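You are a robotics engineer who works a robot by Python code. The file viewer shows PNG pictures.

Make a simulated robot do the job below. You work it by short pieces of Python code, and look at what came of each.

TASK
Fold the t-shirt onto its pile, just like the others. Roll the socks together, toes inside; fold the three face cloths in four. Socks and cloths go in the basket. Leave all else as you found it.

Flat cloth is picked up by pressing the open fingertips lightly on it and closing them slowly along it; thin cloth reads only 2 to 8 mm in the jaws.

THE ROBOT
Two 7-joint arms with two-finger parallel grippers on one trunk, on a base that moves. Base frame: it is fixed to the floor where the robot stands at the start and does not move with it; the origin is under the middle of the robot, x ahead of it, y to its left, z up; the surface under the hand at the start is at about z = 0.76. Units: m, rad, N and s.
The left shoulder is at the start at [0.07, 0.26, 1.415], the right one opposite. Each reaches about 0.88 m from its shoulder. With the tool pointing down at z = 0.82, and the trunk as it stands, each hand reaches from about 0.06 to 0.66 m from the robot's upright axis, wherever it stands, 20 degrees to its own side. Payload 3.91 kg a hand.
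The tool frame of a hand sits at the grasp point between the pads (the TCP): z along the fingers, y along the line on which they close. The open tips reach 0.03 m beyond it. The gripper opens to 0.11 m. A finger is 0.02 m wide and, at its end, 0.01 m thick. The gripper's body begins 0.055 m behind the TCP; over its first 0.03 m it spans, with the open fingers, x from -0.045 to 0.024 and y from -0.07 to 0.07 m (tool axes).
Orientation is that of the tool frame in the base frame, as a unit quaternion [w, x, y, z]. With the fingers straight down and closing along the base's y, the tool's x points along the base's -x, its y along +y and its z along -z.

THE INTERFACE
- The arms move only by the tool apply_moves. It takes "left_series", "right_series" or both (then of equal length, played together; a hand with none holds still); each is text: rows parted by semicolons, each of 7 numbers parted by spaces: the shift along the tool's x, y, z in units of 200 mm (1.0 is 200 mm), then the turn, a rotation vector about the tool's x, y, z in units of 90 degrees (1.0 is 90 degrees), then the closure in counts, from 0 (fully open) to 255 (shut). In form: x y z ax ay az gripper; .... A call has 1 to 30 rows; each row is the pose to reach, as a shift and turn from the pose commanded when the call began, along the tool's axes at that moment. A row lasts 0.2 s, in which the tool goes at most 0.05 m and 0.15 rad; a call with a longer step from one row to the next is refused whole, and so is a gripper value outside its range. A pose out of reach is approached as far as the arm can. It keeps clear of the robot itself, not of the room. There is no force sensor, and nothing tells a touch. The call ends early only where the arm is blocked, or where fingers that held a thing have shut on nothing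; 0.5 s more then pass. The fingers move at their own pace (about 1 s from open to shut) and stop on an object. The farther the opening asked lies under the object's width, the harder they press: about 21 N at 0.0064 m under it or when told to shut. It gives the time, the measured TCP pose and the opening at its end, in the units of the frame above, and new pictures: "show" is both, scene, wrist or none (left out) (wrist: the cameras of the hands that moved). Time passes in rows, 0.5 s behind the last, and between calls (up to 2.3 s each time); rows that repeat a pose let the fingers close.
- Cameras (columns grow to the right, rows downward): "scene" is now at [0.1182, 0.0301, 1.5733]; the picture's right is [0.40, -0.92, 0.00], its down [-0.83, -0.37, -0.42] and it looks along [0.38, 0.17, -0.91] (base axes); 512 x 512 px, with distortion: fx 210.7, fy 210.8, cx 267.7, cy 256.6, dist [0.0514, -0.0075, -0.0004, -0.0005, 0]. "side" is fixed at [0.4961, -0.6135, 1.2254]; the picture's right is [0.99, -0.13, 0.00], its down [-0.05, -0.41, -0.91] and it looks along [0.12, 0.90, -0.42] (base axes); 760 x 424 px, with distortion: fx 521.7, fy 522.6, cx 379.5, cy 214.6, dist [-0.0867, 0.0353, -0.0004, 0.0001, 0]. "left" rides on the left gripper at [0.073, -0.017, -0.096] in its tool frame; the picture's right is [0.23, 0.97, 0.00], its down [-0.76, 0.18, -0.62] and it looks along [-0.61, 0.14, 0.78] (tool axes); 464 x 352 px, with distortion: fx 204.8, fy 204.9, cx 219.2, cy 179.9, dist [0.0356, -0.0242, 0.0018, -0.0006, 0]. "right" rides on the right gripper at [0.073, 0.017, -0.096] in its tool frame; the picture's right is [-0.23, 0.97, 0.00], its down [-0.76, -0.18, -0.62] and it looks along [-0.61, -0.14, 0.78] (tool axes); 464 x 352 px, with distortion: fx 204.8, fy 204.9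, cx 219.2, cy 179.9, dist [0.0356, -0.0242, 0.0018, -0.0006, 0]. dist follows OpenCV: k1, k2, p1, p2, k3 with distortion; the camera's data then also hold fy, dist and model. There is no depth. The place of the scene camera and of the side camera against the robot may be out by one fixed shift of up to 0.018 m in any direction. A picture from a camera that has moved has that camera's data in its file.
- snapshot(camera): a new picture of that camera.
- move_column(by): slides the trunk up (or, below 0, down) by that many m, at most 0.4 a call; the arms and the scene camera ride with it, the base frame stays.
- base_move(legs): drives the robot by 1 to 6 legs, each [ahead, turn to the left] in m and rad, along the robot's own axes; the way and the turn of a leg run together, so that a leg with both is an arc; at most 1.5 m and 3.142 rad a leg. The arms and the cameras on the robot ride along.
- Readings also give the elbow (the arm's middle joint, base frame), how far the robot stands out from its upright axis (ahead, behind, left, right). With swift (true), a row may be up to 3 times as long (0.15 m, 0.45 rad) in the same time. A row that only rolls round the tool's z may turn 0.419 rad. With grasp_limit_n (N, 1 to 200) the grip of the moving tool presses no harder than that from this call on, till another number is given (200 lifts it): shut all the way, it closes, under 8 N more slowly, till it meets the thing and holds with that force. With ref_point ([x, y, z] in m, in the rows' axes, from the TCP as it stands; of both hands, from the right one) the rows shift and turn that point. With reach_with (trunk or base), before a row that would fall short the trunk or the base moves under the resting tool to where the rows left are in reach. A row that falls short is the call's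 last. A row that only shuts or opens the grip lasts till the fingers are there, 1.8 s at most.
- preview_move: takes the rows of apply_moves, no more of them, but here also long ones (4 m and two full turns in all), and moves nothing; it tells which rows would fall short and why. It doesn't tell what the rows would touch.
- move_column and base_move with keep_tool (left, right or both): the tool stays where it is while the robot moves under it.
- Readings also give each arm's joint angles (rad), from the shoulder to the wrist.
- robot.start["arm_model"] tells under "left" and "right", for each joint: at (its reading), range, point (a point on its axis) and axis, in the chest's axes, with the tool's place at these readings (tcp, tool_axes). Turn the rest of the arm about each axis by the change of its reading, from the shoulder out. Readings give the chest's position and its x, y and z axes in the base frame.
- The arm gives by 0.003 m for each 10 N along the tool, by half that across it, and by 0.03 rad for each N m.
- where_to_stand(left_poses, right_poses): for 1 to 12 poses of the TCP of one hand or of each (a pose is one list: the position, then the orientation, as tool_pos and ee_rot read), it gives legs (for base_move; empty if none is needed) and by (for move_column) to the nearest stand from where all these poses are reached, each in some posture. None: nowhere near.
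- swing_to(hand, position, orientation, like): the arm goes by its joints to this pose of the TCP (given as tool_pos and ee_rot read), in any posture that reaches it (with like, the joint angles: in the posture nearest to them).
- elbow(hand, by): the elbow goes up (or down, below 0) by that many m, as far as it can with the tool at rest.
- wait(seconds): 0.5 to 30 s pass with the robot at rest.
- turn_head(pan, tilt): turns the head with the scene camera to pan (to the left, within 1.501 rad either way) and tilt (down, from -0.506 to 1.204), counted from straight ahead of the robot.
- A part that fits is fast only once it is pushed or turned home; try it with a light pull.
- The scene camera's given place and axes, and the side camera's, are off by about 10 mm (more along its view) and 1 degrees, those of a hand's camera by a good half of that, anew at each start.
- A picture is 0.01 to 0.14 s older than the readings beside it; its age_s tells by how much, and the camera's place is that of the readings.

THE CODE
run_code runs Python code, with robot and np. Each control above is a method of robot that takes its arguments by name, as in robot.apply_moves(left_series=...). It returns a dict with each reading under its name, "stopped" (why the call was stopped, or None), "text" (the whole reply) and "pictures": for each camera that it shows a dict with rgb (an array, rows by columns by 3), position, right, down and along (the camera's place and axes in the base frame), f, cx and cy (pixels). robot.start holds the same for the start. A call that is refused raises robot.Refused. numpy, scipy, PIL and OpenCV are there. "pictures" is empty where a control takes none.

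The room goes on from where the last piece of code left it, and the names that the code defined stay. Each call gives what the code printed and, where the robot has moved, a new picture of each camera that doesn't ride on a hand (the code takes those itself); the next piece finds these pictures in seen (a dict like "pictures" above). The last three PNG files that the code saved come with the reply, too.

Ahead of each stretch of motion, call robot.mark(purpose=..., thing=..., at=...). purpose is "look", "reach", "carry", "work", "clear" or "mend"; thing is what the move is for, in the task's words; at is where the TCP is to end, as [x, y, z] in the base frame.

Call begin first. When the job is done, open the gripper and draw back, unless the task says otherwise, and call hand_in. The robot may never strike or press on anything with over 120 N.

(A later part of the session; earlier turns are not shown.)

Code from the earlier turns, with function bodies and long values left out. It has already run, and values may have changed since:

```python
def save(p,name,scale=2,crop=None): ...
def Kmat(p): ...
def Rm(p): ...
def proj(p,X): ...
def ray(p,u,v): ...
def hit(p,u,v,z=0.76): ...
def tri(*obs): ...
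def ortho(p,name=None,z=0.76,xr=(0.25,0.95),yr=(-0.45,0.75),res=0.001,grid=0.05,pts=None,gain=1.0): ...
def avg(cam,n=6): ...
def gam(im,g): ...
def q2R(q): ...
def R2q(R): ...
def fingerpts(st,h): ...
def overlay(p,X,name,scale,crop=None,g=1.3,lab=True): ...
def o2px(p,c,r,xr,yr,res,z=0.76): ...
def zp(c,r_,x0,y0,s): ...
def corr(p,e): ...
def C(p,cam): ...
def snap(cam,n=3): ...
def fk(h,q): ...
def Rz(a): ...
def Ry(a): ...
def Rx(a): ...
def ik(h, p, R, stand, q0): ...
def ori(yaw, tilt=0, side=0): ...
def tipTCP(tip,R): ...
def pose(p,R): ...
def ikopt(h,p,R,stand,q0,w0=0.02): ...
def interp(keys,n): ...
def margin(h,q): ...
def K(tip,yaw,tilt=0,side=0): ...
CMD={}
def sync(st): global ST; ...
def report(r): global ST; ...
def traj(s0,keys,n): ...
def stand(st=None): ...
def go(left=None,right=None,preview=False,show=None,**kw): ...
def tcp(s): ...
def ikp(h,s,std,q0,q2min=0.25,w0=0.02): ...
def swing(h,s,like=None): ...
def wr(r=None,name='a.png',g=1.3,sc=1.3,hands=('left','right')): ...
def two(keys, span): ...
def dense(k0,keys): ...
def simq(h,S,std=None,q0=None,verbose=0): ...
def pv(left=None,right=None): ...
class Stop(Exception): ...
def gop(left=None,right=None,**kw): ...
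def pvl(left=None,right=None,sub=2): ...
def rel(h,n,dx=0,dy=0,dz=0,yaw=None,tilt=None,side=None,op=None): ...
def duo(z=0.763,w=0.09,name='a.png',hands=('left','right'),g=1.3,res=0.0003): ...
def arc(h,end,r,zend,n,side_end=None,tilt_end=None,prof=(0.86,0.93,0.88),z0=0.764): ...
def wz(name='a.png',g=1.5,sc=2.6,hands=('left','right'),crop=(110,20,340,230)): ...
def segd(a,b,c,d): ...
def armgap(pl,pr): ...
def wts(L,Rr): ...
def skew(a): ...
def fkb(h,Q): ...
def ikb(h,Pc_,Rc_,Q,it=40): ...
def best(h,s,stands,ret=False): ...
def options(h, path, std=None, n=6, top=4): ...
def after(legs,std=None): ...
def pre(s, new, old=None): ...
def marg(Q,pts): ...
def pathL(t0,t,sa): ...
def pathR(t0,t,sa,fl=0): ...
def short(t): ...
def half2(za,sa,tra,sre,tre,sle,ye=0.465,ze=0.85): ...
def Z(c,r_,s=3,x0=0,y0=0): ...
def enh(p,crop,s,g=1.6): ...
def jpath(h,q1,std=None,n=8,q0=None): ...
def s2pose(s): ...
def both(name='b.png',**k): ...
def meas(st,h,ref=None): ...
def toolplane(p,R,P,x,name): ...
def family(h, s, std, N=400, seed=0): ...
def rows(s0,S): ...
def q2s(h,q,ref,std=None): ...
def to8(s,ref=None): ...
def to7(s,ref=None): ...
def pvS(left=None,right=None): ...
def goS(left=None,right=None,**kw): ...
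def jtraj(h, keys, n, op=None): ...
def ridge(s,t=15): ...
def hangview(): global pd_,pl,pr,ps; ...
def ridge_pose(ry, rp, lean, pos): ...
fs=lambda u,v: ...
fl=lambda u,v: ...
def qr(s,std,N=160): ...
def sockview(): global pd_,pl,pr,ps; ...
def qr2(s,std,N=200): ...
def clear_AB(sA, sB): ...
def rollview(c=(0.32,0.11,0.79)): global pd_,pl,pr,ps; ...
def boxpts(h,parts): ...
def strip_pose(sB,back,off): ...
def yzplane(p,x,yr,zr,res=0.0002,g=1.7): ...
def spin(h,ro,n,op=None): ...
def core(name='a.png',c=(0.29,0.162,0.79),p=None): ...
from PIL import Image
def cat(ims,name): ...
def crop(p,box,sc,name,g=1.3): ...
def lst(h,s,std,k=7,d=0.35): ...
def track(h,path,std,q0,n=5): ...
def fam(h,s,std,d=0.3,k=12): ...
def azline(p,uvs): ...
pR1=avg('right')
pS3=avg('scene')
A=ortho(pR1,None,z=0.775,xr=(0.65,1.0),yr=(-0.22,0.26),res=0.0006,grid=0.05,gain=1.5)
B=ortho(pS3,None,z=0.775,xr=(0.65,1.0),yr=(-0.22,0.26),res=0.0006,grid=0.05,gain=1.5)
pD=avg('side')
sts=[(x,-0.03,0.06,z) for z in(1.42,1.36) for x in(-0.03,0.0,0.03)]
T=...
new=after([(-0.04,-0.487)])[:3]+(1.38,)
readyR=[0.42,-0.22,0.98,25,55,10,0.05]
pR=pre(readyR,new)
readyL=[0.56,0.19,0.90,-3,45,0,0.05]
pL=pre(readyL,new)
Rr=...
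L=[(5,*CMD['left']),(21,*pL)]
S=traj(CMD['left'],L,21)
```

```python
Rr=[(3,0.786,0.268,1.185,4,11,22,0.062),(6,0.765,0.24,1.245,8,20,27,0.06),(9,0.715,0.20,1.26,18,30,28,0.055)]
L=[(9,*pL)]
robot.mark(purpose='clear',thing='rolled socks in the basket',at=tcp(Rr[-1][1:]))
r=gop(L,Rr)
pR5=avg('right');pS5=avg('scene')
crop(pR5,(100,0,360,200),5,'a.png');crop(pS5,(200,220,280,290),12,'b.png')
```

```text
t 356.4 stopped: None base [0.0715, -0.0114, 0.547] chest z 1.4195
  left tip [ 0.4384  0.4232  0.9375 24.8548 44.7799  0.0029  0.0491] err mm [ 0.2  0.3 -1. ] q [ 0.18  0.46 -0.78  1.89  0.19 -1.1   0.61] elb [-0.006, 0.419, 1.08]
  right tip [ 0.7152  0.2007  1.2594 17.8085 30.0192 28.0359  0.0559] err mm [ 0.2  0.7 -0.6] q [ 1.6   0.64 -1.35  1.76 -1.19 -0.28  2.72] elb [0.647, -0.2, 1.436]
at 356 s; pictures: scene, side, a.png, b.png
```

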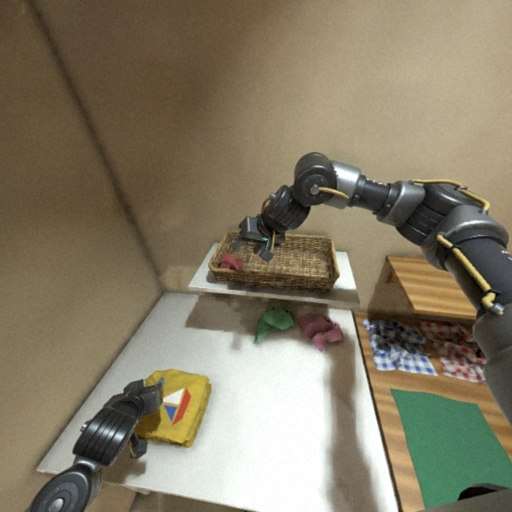

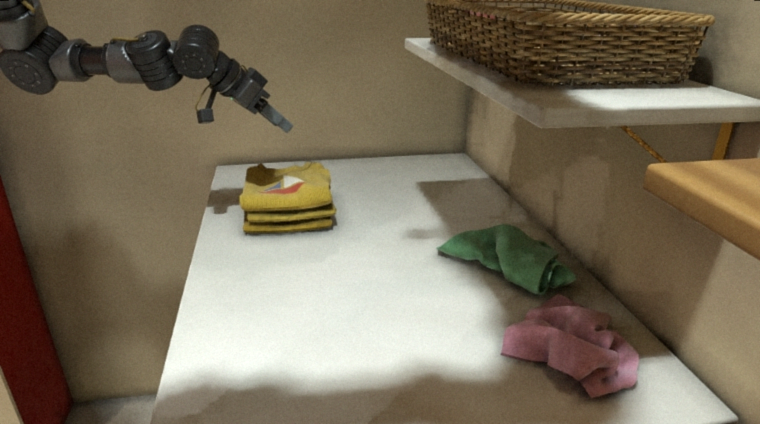

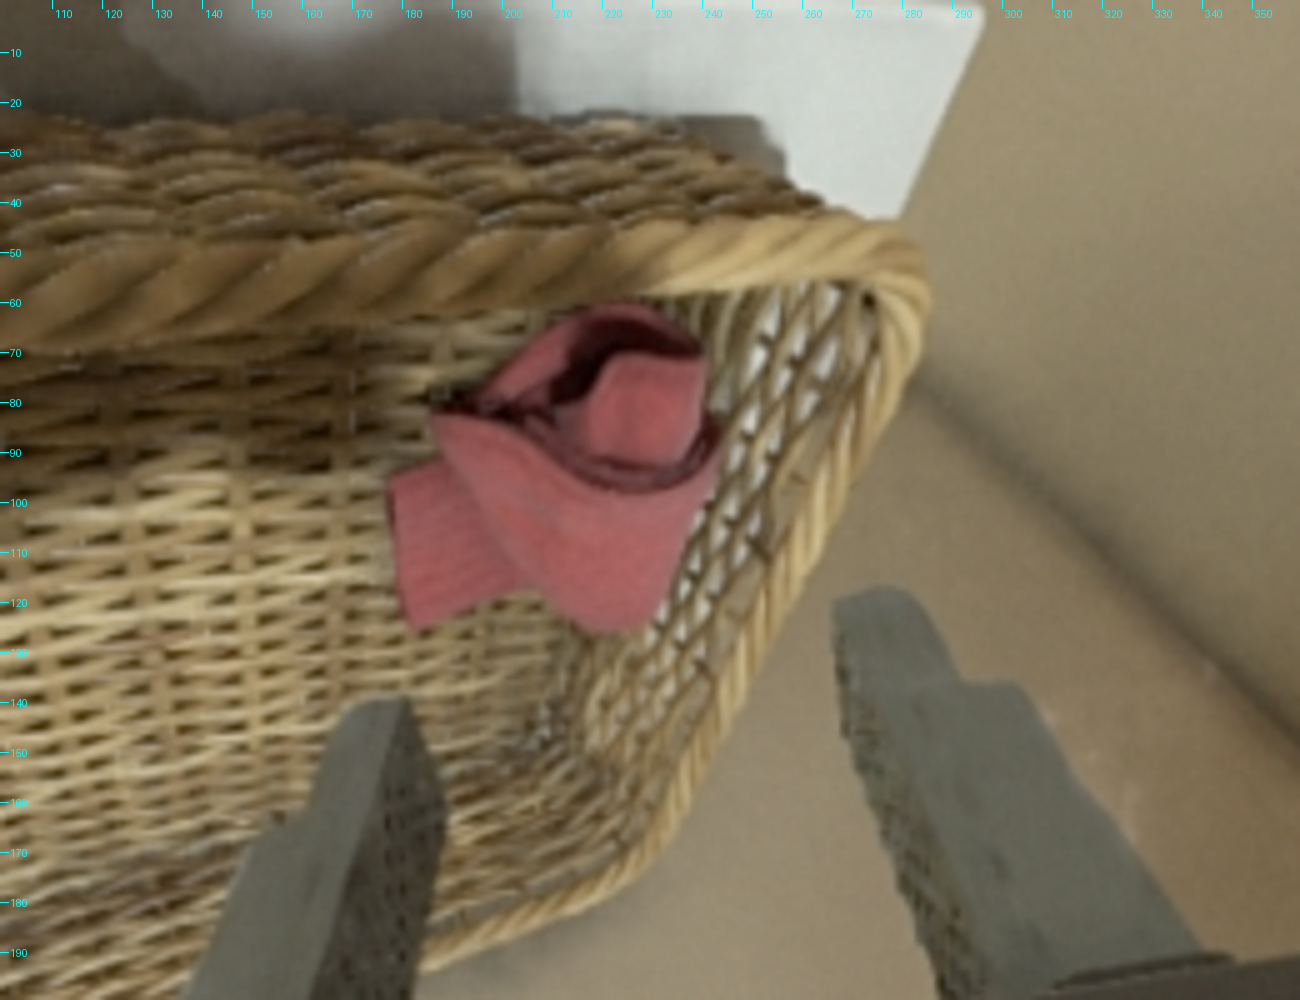

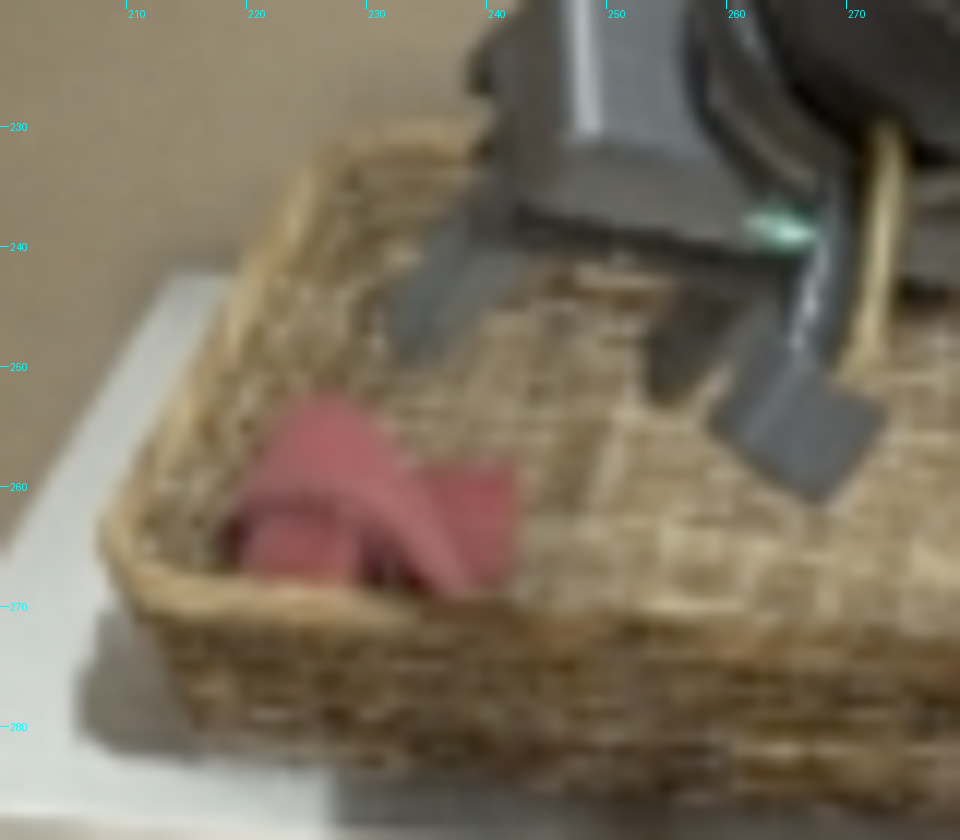

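```python
A=ortho(pR5,None,z=1.12,xr=(0.70,0.90),yr=(0.18,0.36),res=0.0003,grid=0.02,gain=1.3)
B=ortho(pR5,None,z=1.145,xr=(0.70,0.90),yr=(0.18,0.36),res=0.0003,grid=0.02,gain=1.3)
cat([A,B],'a.png')
robot.mark(purpose='reach',thing='green face cloth',at=tcp(readyL))
r=robot.base_move(legs=[[-0.04,-0.487]]);sync(r)
r=robot.move_column(by=round(1.38-r['chest position'][2],3));sync(r)
r=robot.turn_head(pan=0.0,tilt=0.85);sync(r);report(r)
pL6=avg('left');pS6=avg('scene')
crop(pL6,(0,0,464,240),3,'b.png')
```

```text
t 361.1 stopped: None base [0.0355, -0.0188, 0.061] chest z 1.3799
  left tip [ 0.5598  0.1906  0.8986 -2.8214 44.9236 -0.0735  0.0491] err mm [0. 0. 0.] q [ 0.18  0.45 -0.77  1.89  0.18 -1.1   0.61] elb [0.164, 0.394, 1.04]
  right tip [  0.7003  -0.1354   1.2195 -10.0719  29.9238  28.0269   0.0559] err mm [0. 0. 0.] q [ 1.6   0.64 -1.35  1.76 -1.19 -0.28  2.72] elb [0.454, -0.458, 1.396]
at 361 s; pictures: scene, side, a.png, b.png
```

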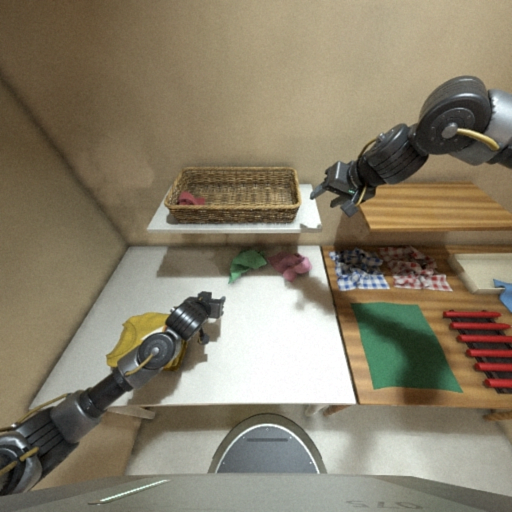

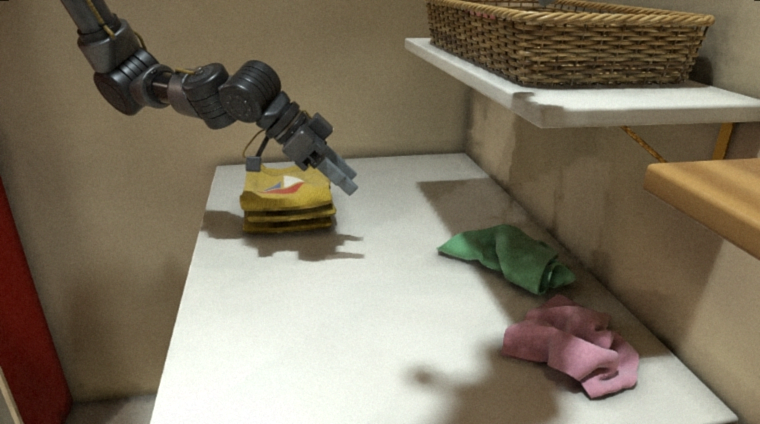

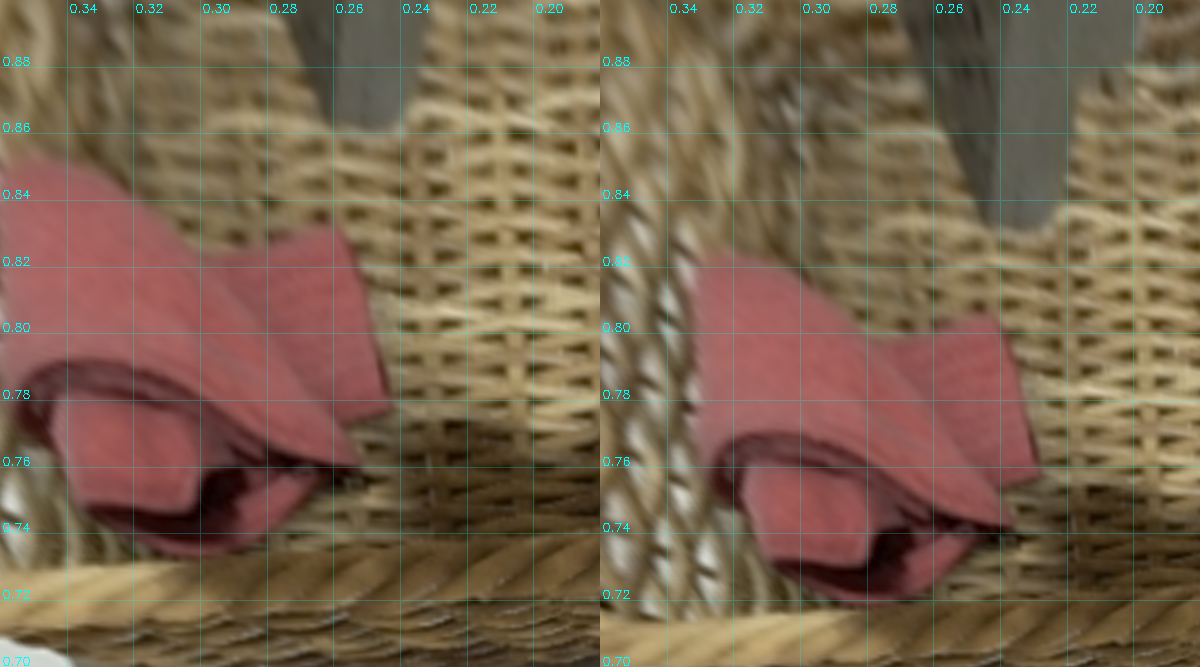

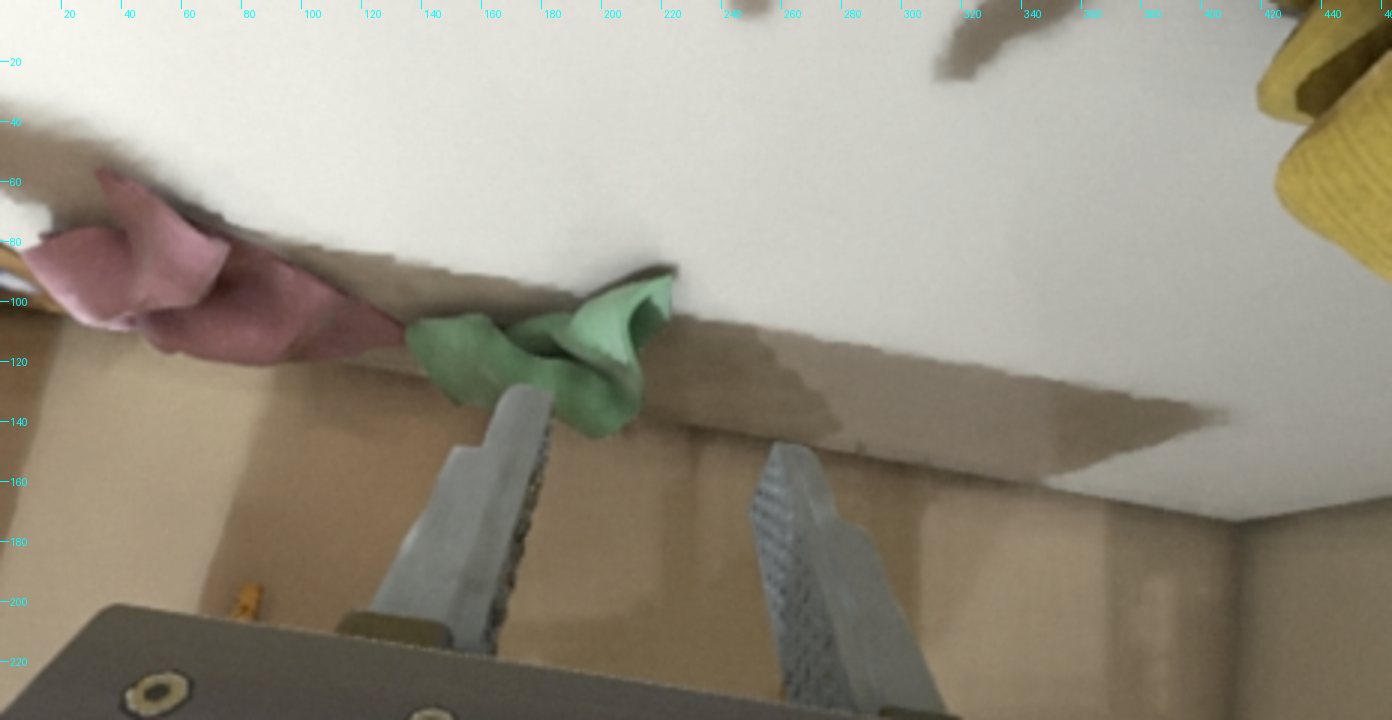

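```python
print(tri((pL6,223.5,91.8),(pR1,167.3,37.2)),tri((pL6,223.5,91.8),(pD,436,247.5)),hit(pL6,223.5,91.8,0.763))
crop(pL6,(170,70,250,150),14,'a.png',1.5)
A=ortho(pL6,None,z=0.765,xr=(0.66,0.82),yr=(0.11,0.27),res=0.0003,grid=0.02,gain=1.3)
B=ortho(pR1,None,z=0.765,xr=(0.66,0.82),yr=(0.11,0.27),res=0.0003,grid=0.02,gain=1.3)
cat([A,B],'b.png')
```

```text
(array([0.7   , 0.1927, 0.7721]), [array([0.4, 0.5]), array([-0.4, -0.2])]) (array([0.6998, 0.1934, 0.7768]), [array([0.4, 3.6]), array([-1.1,  2.4])]) [0.7144 0.1925 0.763 ]
at 361 s; pictures: a.png, b.png
```

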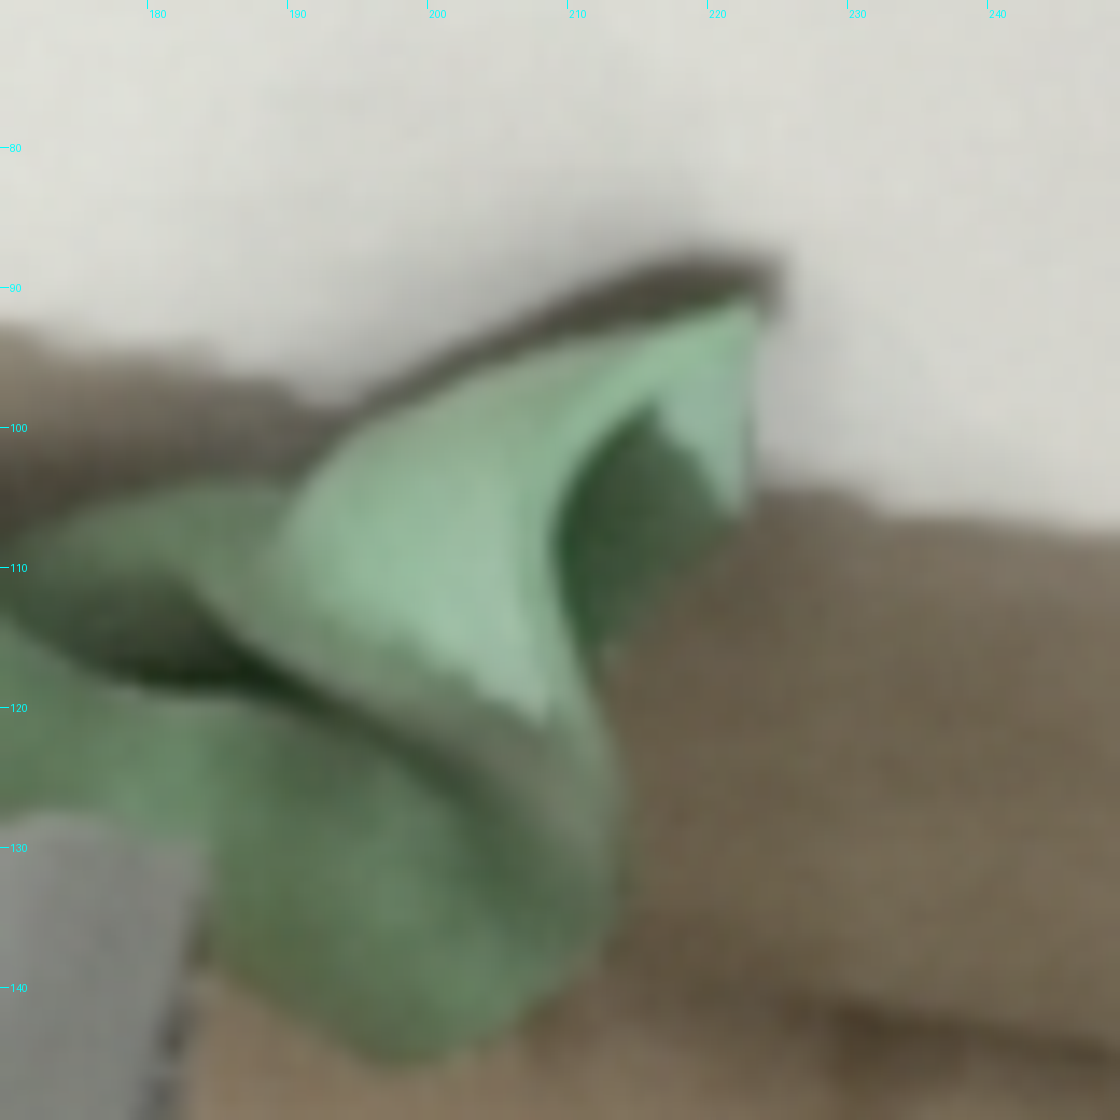

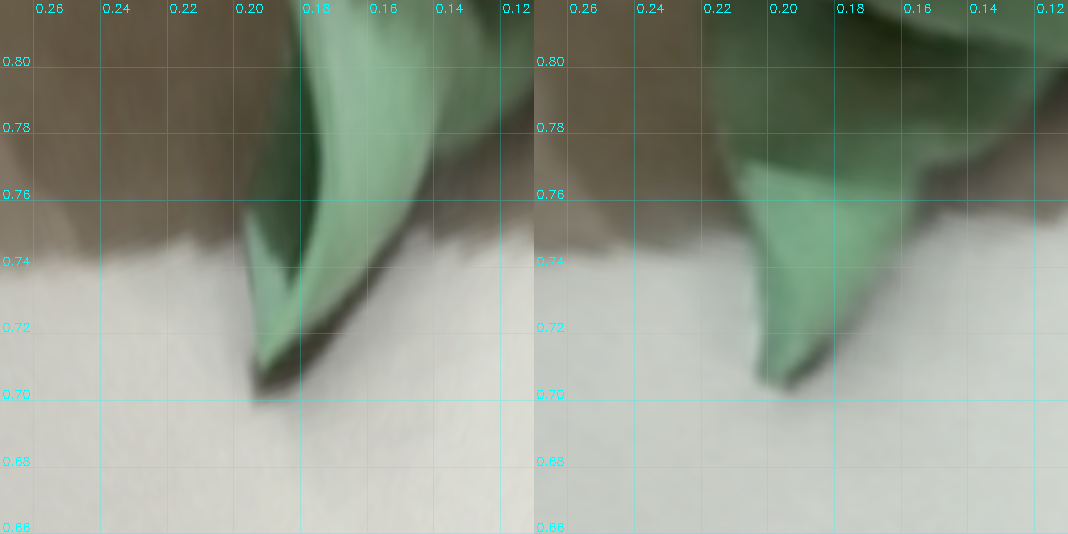

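```python
readyR=[0.49,-0.16,0.94,50,62,0,0.05]
o=lst('right',readyR,stand())
lst('right',[0.53,0.0,0.87,70,75,0,0.05],stand())
lst('left',[0.53,0.10,1.10,-90,5,45,0.0],stand())
```

```text
0.49 [-0.17  0.32  0.06  2.01 -0.97 -0.41  0.46] elb [ 0.1  -0.4   1.02] wr [ 0.37 -0.31  1.04]
   0.48 [-0.11  0.66 -0.39  2.03 -0.5  -0.33  0.59] elb [ 0.13 -0.5   1.07] wr [ 0.37 -0.31  1.04]
   0.48 [ 0.85  0.95 -1.98  2.03  0.49 -0.33  0.86] elb [ 0.31 -0.56  1.21] wr [ 0.37 -0.31  1.04]
   0.48 [ 0.54  0.98 -1.53  2.04  0.25 -0.32  0.8 ] elb [ 0.26 -0.57  1.18] wr [ 0.37 -0.31  1.04]
   0.48 [ 0.15  0.9  -0.93  2.04 -0.08 -0.31  0.7 ] elb [ 0.19 -0.55  1.13] wr [ 0.37 -0.31  1.04]
   0.1 [-0.11  0.04  0.39  1.98 -1.37 -0.5   0.37] elb [ 0.11 -0.31  1.  ] wr [ 0.37 -0.31  1.04]
   0.0 [ 1.18  0.77 -2.57  2.01  0.87 -0.39  0.97] elb [ 0.39 -0.51  1.25] wr [ 0.37 -0.31  1.04]
   0.88 [ 0.57  0.51 -1.45  1.39  0.07  0.25  0.69] elb [ 0.32 -0.42  1.09] wr [ 0.46 -0.2   0.93]
   0.87 [ 0.4   0.47 -1.08  1.38 -0.24  0.23  0.48] elb [ 0.28 -0.41  1.06] wr [ 0.46 -0.2   0.93]
   0.71 [ 0.75  0.5  -1.85  1.37  0.4   0.21  0.91] elb [ 0.36 -0.42  1.12] wr [ 0.46 -0.2   0.93]
   0.66 [ 0.2   0.27 -0.5   1.32 -0.74  0.1   0.12] elb [ 0.23 -0.36  1.02] wr [ 0.46 -0.2   0.93]
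   0.16 [ 0.16 -0.06  0.18  1.19 -1.25 -0.28 -0.26] elb [ 0.21 -0.25  1.01] wr [ 0.46 -0.2   0.93]
   0.0 [ 1.02  0.3  -2.57  1.28  0.95 -0.02  1.31] elb [ 0.42 -0.35  1.17] wr [ 0.46 -0.2   0.93]
   0.18 [ 1.25  0.4  -1.97  2.32  1.15 -1.83 -0.71] elb [0.42 0.38 1.25] wr [0.37 0.11 1.26]
   0.17 [ 0.25 -0.05 -0.38  2.32 -0.52 -1.84 -0.74] elb [0.21 0.22 1.02] wr [0.37 0.11 1.26]
   0.17 [ 0.67  0.39 -1.14  2.32  0.37 -1.84 -0.73] elb [0.31 0.37 1.11] wr [0.37 0.11 1.26]
   0.17 [ 0.39  0.19 -0.7   2.32 -0.12 -1.84 -0.74] elb [0.25 0.3  1.04] wr [0.37 0.11 1.26]
   0.0 [ 1.82  0.   -2.16  2.32 -1.47 -0.85  2.43] elb [0.46 0.24 1.46] wr [0.37 0.11 1.25]
at 361 s; pictures: none, as the robot has not moved
```

```python
print(CMD, stand())
qR=[0.54,0.98,-1.53,2.04,0.25,-0.32,0.8]
qM=[1.10,0.95,-1.45,2.15,-0.55,-0.40,1.85]
CMD['right'][6]=0.055
SR=jtraj('right',[(8,qM),(17,qR)],17,0.05)
for s in SR[::2]: print(np.round(s,3))
CMD['left'][6]=0.05
L=[(7,0.672,0.196,0.825,-10,36,0,0.046),(12,0.709,0.190,0.790,-12,33,0,0.046),(17,0.709,0.190,0.790,-12,33,0,0.046)]
SL=traj(CMD['left'],L,17)
print(rows(CMD['right'],SR)[1],rows(CMD['left'],SL)[1])
print(pvS(SL,SR))
Q=simq('left',SL,verbose=6)
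```

```text
{'left': array([ 0.5598,  0.1906,  0.8986, -2.8214, 44.9236, -0.0735,  0.05  ]), 'right': array([  0.7003,  -0.1354,   1.2195, -10.0719,  29.9238,  28.0269,   0.055 ])} (0.0347, -0.0212, 0.061, 1.3799)
[ 0.692 -0.138  1.204 -7.129 31.003 27.65   0.055]
[ 0.661 -0.142  1.159  1.796 34.129 26.749  0.054]
[ 0.613 -0.143  1.112 11.659 37.882 26.241  0.054]
[ 0.566 -0.139  1.074 19.341 41.876 26.424  0.053]
[ 0.54  -0.13   1.045 23.921 45.943 26.87   0.052]
[ 0.521 -0.125  1.013 28.218 51.515 25.463  0.052]
[ 0.505 -0.132  0.981 34.232 57.193 19.371  0.051]
[ 0.493 -0.146  0.954 42.657 60.769  9.067  0.051]
[ 0.486 -0.158  0.938 48.919 61.796  1.25   0.05 ]
[np.float64(0.03404784481387492), 0.09051114250914867] [np.float64(0.023334431792866886), 0.03455986456014665]
every row is in reach
l 6 [ 0.4   0.28 -0.55  1.35 -0.35 -0.89  0.71] 0.0 elb [0.25 0.34 1.05] wr [0.53 0.22 1.01]
l 12 [ 0.59  0.16 -0.58  0.87 -0.36 -0.69  0.6 ] 0.0 elb [0.32 0.3  1.08] wr [0.59 0.21 0.97]
l 17 [ 0.59  0.16 -0.58  0.87 -0.36 -0.69  0.6 ] 0.0 elb [0.32 0.3  1.08] wr [0.59 0.21 0.97]
at 361 s; pictures: scene, side
```

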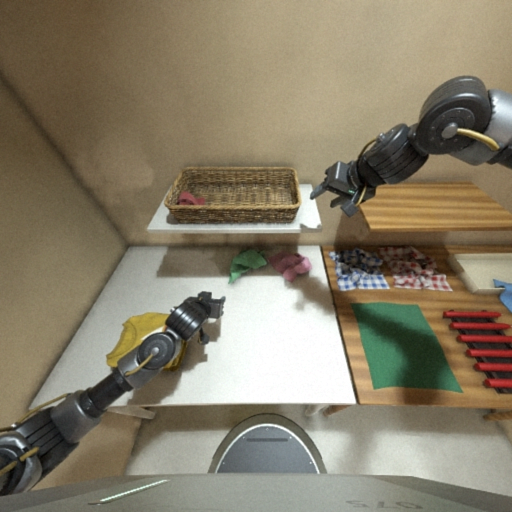

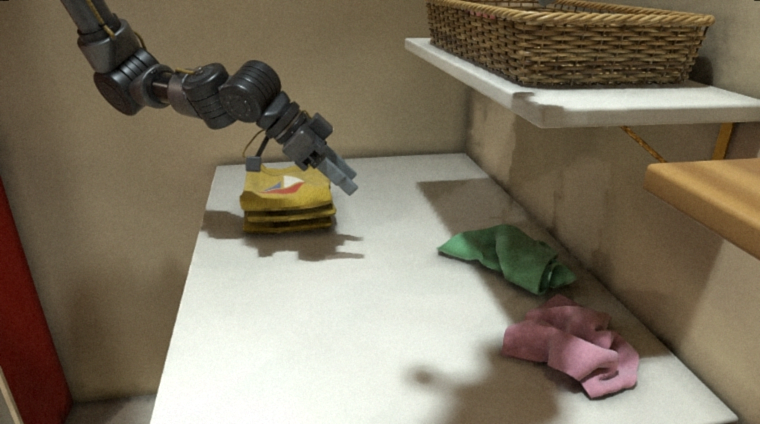

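```python
L=[(11,0.672,0.196,0.825,-10,36,0,0.046),(17,0.707,0.190,0.792,-12,33,0,0.046)]
SL=traj(CMD['left'],L,17)
robot.mark(purpose='reach',thing='green face cloth (near corner)',at=tcp([0.722,0.187,0.7675,-12,33,0,0.046]))
r=goS(SL,SR)
pL7=avg('left')
def tips(s,ops=None):
    p,R=s2pose(np.array(s,float));c=p+R[:,2]*0.03;o=s[6]/2
    return np.array([c+R[:,1]*sg*o+R[:,0]*e for sg in(-1,1) for e in(-0.01,0.01)])
G=[0.722,0.187,0.7675,-12,33,0,0.046]
overlay(pL7,tips(G),'a.png',5,crop=(110,40,330,220))
```

```text
t 364.9 stopped: None base [0.0355, -0.0188, 0.061] chest z 1.3795
  left tip [  0.7065   0.1903   0.7924 -11.902   33.03     0.1782   0.0461] err mm [-0.5  0.3  0.4] q [ 0.57  0.16 -0.56  0.9  -0.36 -0.72  0.59] elb [0.3119, 0.301, 1.078]
  right tip [ 0.4864 -0.1579  0.9387 49.391  61.7031  0.8599  0.0499] err mm [ 0.2 -0.3  0.3] q [ 0.51  0.98 -1.48  2.04  0.22 -0.32  0.79] elb [0.255, -0.566, 1.174]
at 365 s; pictures: scene, side, a.png
```

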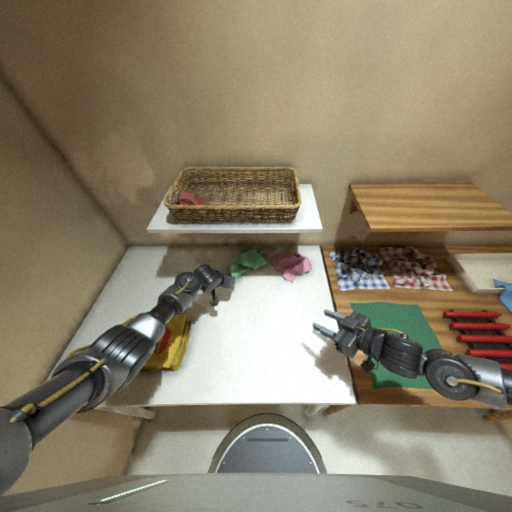

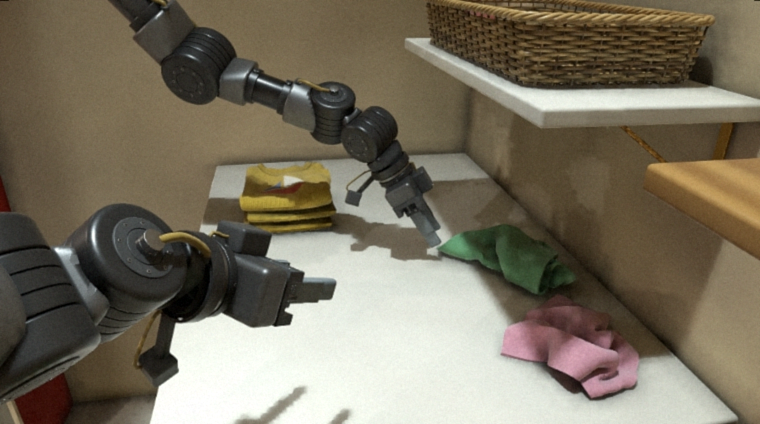

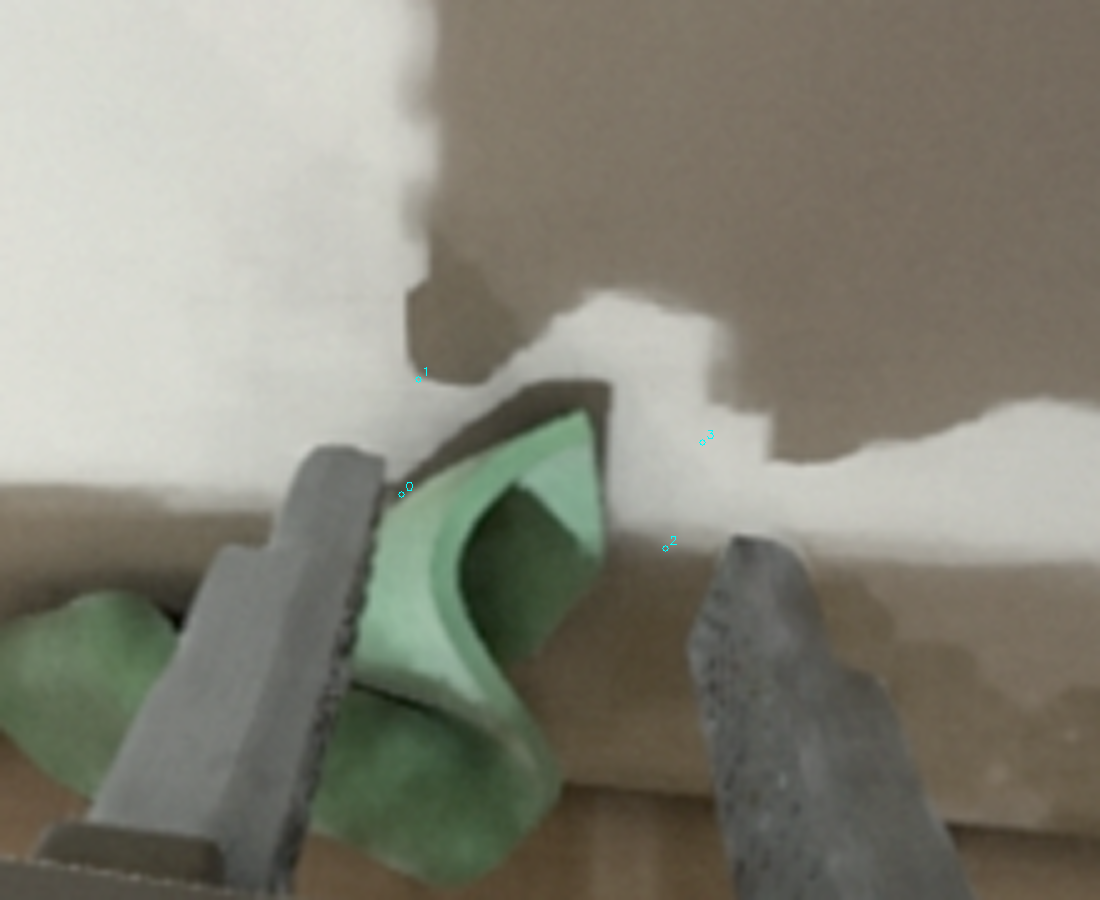

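```python
print(tri((pL6,223.5,91.8),(pL7,110+583/5-0.5,40+411/5-0.5),(pR1,167.3,37.2)))
G=[0.721,0.188,0.7672,-12,33,0,0.046]
r=gop(left=[(3,*G),(7,0.721,0.189,0.7672,-12,33,0,0.0),(8,0.721,0.189,0.7675,-12,33,0,0.0)])
print(r['left_opening'])
pL8=avg('left');crop(pL8,(110,40,330,220),5,'a.png',1.4)
pD=avg('side');crop(pD,(390,190,600,310),6,'b.png',1.6)
```

```text
(array([0.7   , 0.1927, 0.7717]), [array([0.5, 0.3]), array([0.1, 0.6]), array([-0.4, -0.2])])
t 373.3 stopped: None base [0.0355, -0.0188, 0.061] chest z 1.3795
  left tip [  0.7203   0.1893   0.7677 -11.9406  33.0185   0.3085   0.0041] err mm [-0.7  0.3  0.2] q [ 0.65  0.1  -0.58  0.65 -0.3  -0.57  0.52] elb [0.337, 0.278, 1.094]
  right tip [ 0.4865 -0.1579  0.9388 49.3053 61.6494  0.9102  0.0499] err mm [ 0.2 -0.3  0.3] q [ 0.51  0.98 -1.48  2.04  0.22 -0.32  0.79] elb [0.255, -0.566, 1.175]
0.0041
at 373 s; pictures: scene, side, a.png, b.png
```

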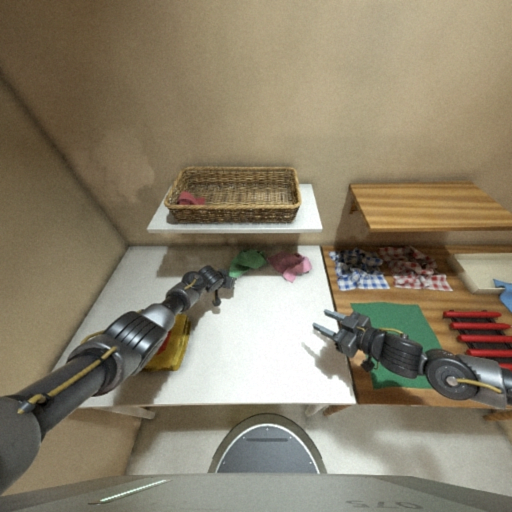

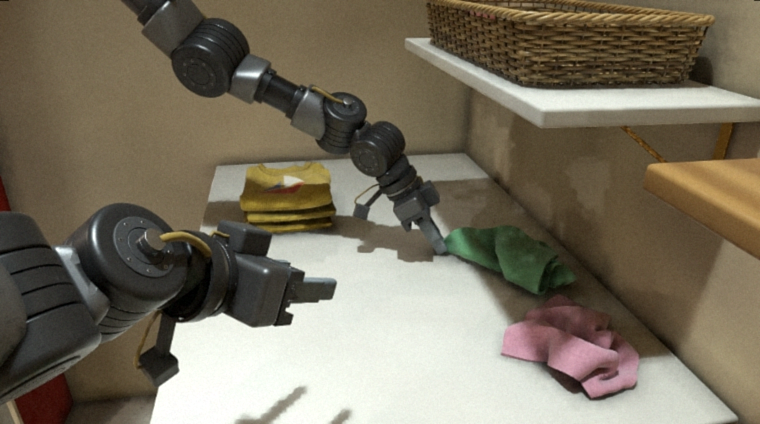

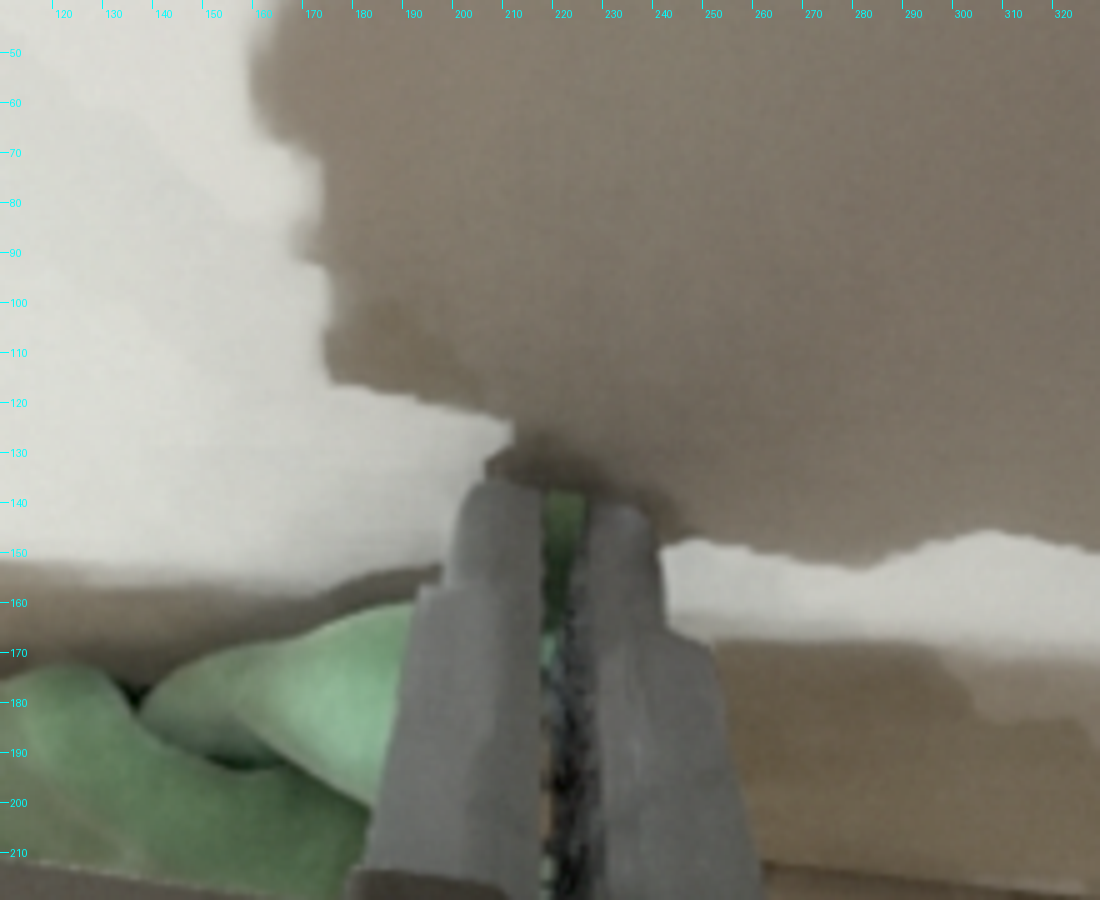

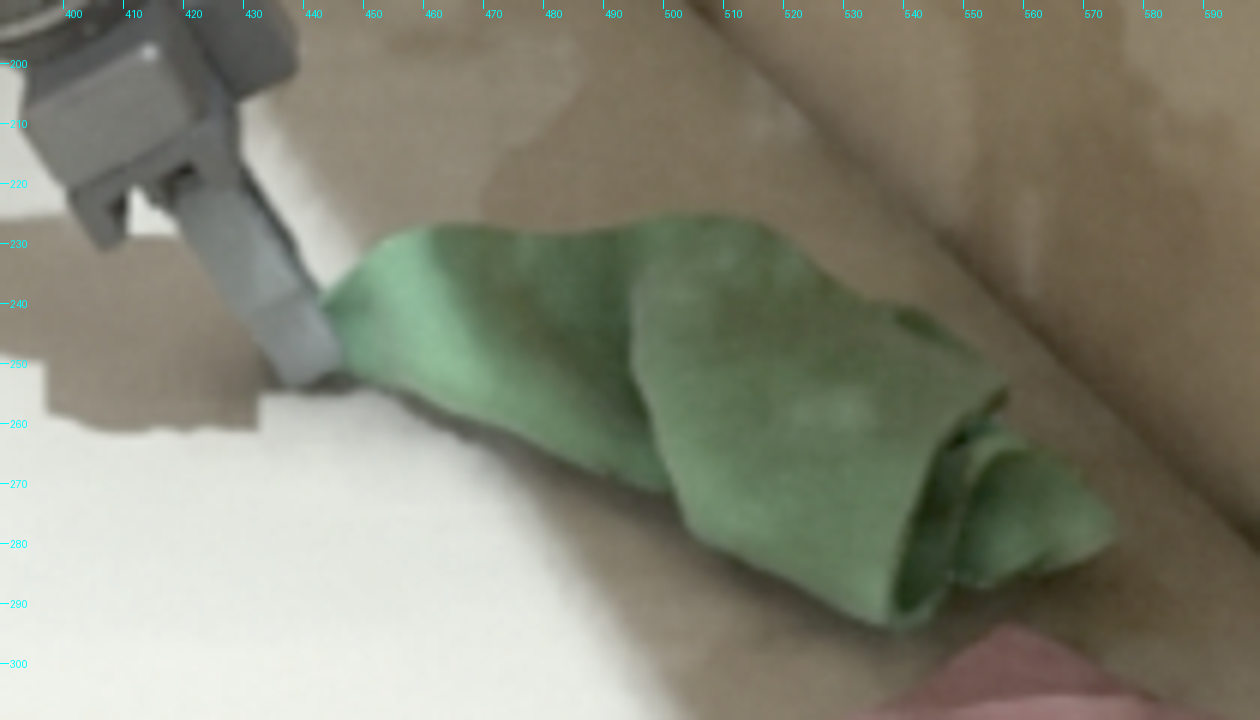

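```python
CMD['left']=to8(CMD['left']);print(CMD['left'])
L=[(2,0.705,0.19,0.782,-12,34,0,0,2),(6,0.61,0.18,0.84,-12,40,0,0,25),(11,0.545,0.15,0.95,-12,52,0,0,60),(17,0.53,0.12,1.08,-12,66,0,0,90)]
S=traj(CMD['left'],L,17);Q=simq('left',S,verbose=3)
robot.mark(purpose='work',thing='green face cloth (lift by one corner to open it)',at=tcp(L[-1][1:]))
r=gop(left=L);print(r['left_opening'])
def look(c,name='a.png',cams=('scene','side','right','left'),half=0.2,size=620,g=1.4,n=4):
    global PP;PP={};ims=[]
    from PIL import ImageDraw
    for cam in cams:
        p=avg(cam,n);PP[cam]=p;u=proj(p,np.array([c],float))[0]
        d=np.dot(np.array(c)-np.array(p['position']),p['along']);hw=int(min(max(p['f']*half/max(d,0.05),30),200))
        H,W=p['rgb'].shape[:2];u0=int(np.clip(u[0],0,W));v0=int(np.clip(u[1],0,H));box=(u0-hw,v0-hw,u0+hw,v0+hw);sc=size/(2*hw)
        im=Image.fromarray(np.array(gam(p['rgb'],g)).astype(np.uint8)).crop(box).resize((size,size),Image.BICUBIC);dr=ImageDraw.Draw(im);st=10 if sc>4 else 20 if sc>2 else 40
        for uu in range((box[0]//st+1)*st,box[2],st):
            x=(uu-box[0]+0.5)*sc;dr.line([(x,0),(x,8)],fill=(0,255,255));dr.text((x+2,8),str(uu),fill=(0,255,255))
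        for vv in range((box[1]//st+1)*st,box[3],st):
            y=(vv-box[1]+0.5)*sc;dr.line([(0,y),(8,y)],fill=(0,255,255));dr.text((10,y-5),str(vv),fill=(0,255,255))
        dr.text((size-50,size-15),cam,fill=(255,255,0));ims.append(np.array(im));print(cam,'box',box,'scale',round(sc,3))
        PP[cam+'_map']=(box,sc)
    if len(ims)<=2: cat(ims,name)
    else: cat(ims[:2],name);cat(ims[2:],'b.png')
def px(cam,x,y,size=620):
    box,sc=PP[cam+'_map'];return (PP[cam],box[0]+(x%size)/sc-0.5,box[1]+y/sc-0.5)
look([0.54,0.11,0.92],size=760) 
```

```text
[  0.721    0.189    0.7675 -12.      33.       0.       0.       0.    ]
l 3 [ 0.51  0.21 -0.6   1.04 -0.34 -0.73  0.55] 0.0 elb [0.29 0.32 1.07] wr [0.56 0.22 0.97]
l 6 [ 0.35  0.42 -0.76  1.56 -0.27 -0.88  0.43] 0.0 elb [0.22 0.39 1.06] wr [0.47 0.21 1.01]
l 9 [ 0.35  0.58 -1.    1.89  0.02 -1.01  0.08] 0.0 elb [0.21 0.44 1.07] wr [0.41 0.2  1.05]
l 12 [ 0.43  0.62 -1.25  2.11  0.57 -1.1  -0.59] 0.0 elb [0.22 0.45 1.09] wr [0.37 0.18 1.1 ]
l 15 [ 0.39  0.46 -1.27  2.28  1.21 -1.09 -1.63] 0.0 elb [0.22 0.39 1.06] wr [0.34 0.17 1.15]
l 17 [ 0.35  0.36 -1.2   2.34  1.34 -1.06 -1.98] 0.0 elb [0.22 0.36 1.04] wr [0.33 0.16 1.17]
t 377.2 stopped: None base [0.0355, -0.0188, 0.061] chest z 1.3798
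  left tip [  0.5299   0.1199   1.0796 -11.9236  65.8015   0.       0.0031  89.9681] err mm [-0.1 -0.1 -0.4] q [ 0.27  0.33 -1.09  2.34  1.24 -1.07 -1.99] elb [0.195, 0.346, 1.0299]
  right tip [ 0.4865 -0.1578  0.9386 49.3053 61.6494  0.9102  0.0499] err mm [ 0.2 -0.2  0.1] q [ 0.51  0.98 -1.48  2.04  0.22 -0.32  0.79] elb [0.255, -0.566, 1.175]
0.0031
scene box (180, 243, 296, 359) scale 6.552
side box (215, 66, 479, 330) scale 2.879
right box (192, 4, 420, 232) scale 3.333
left box (-133, -116, 267, 284) scale 1.9
at 383 s; pictures: scene, side, a.png, b.png
```

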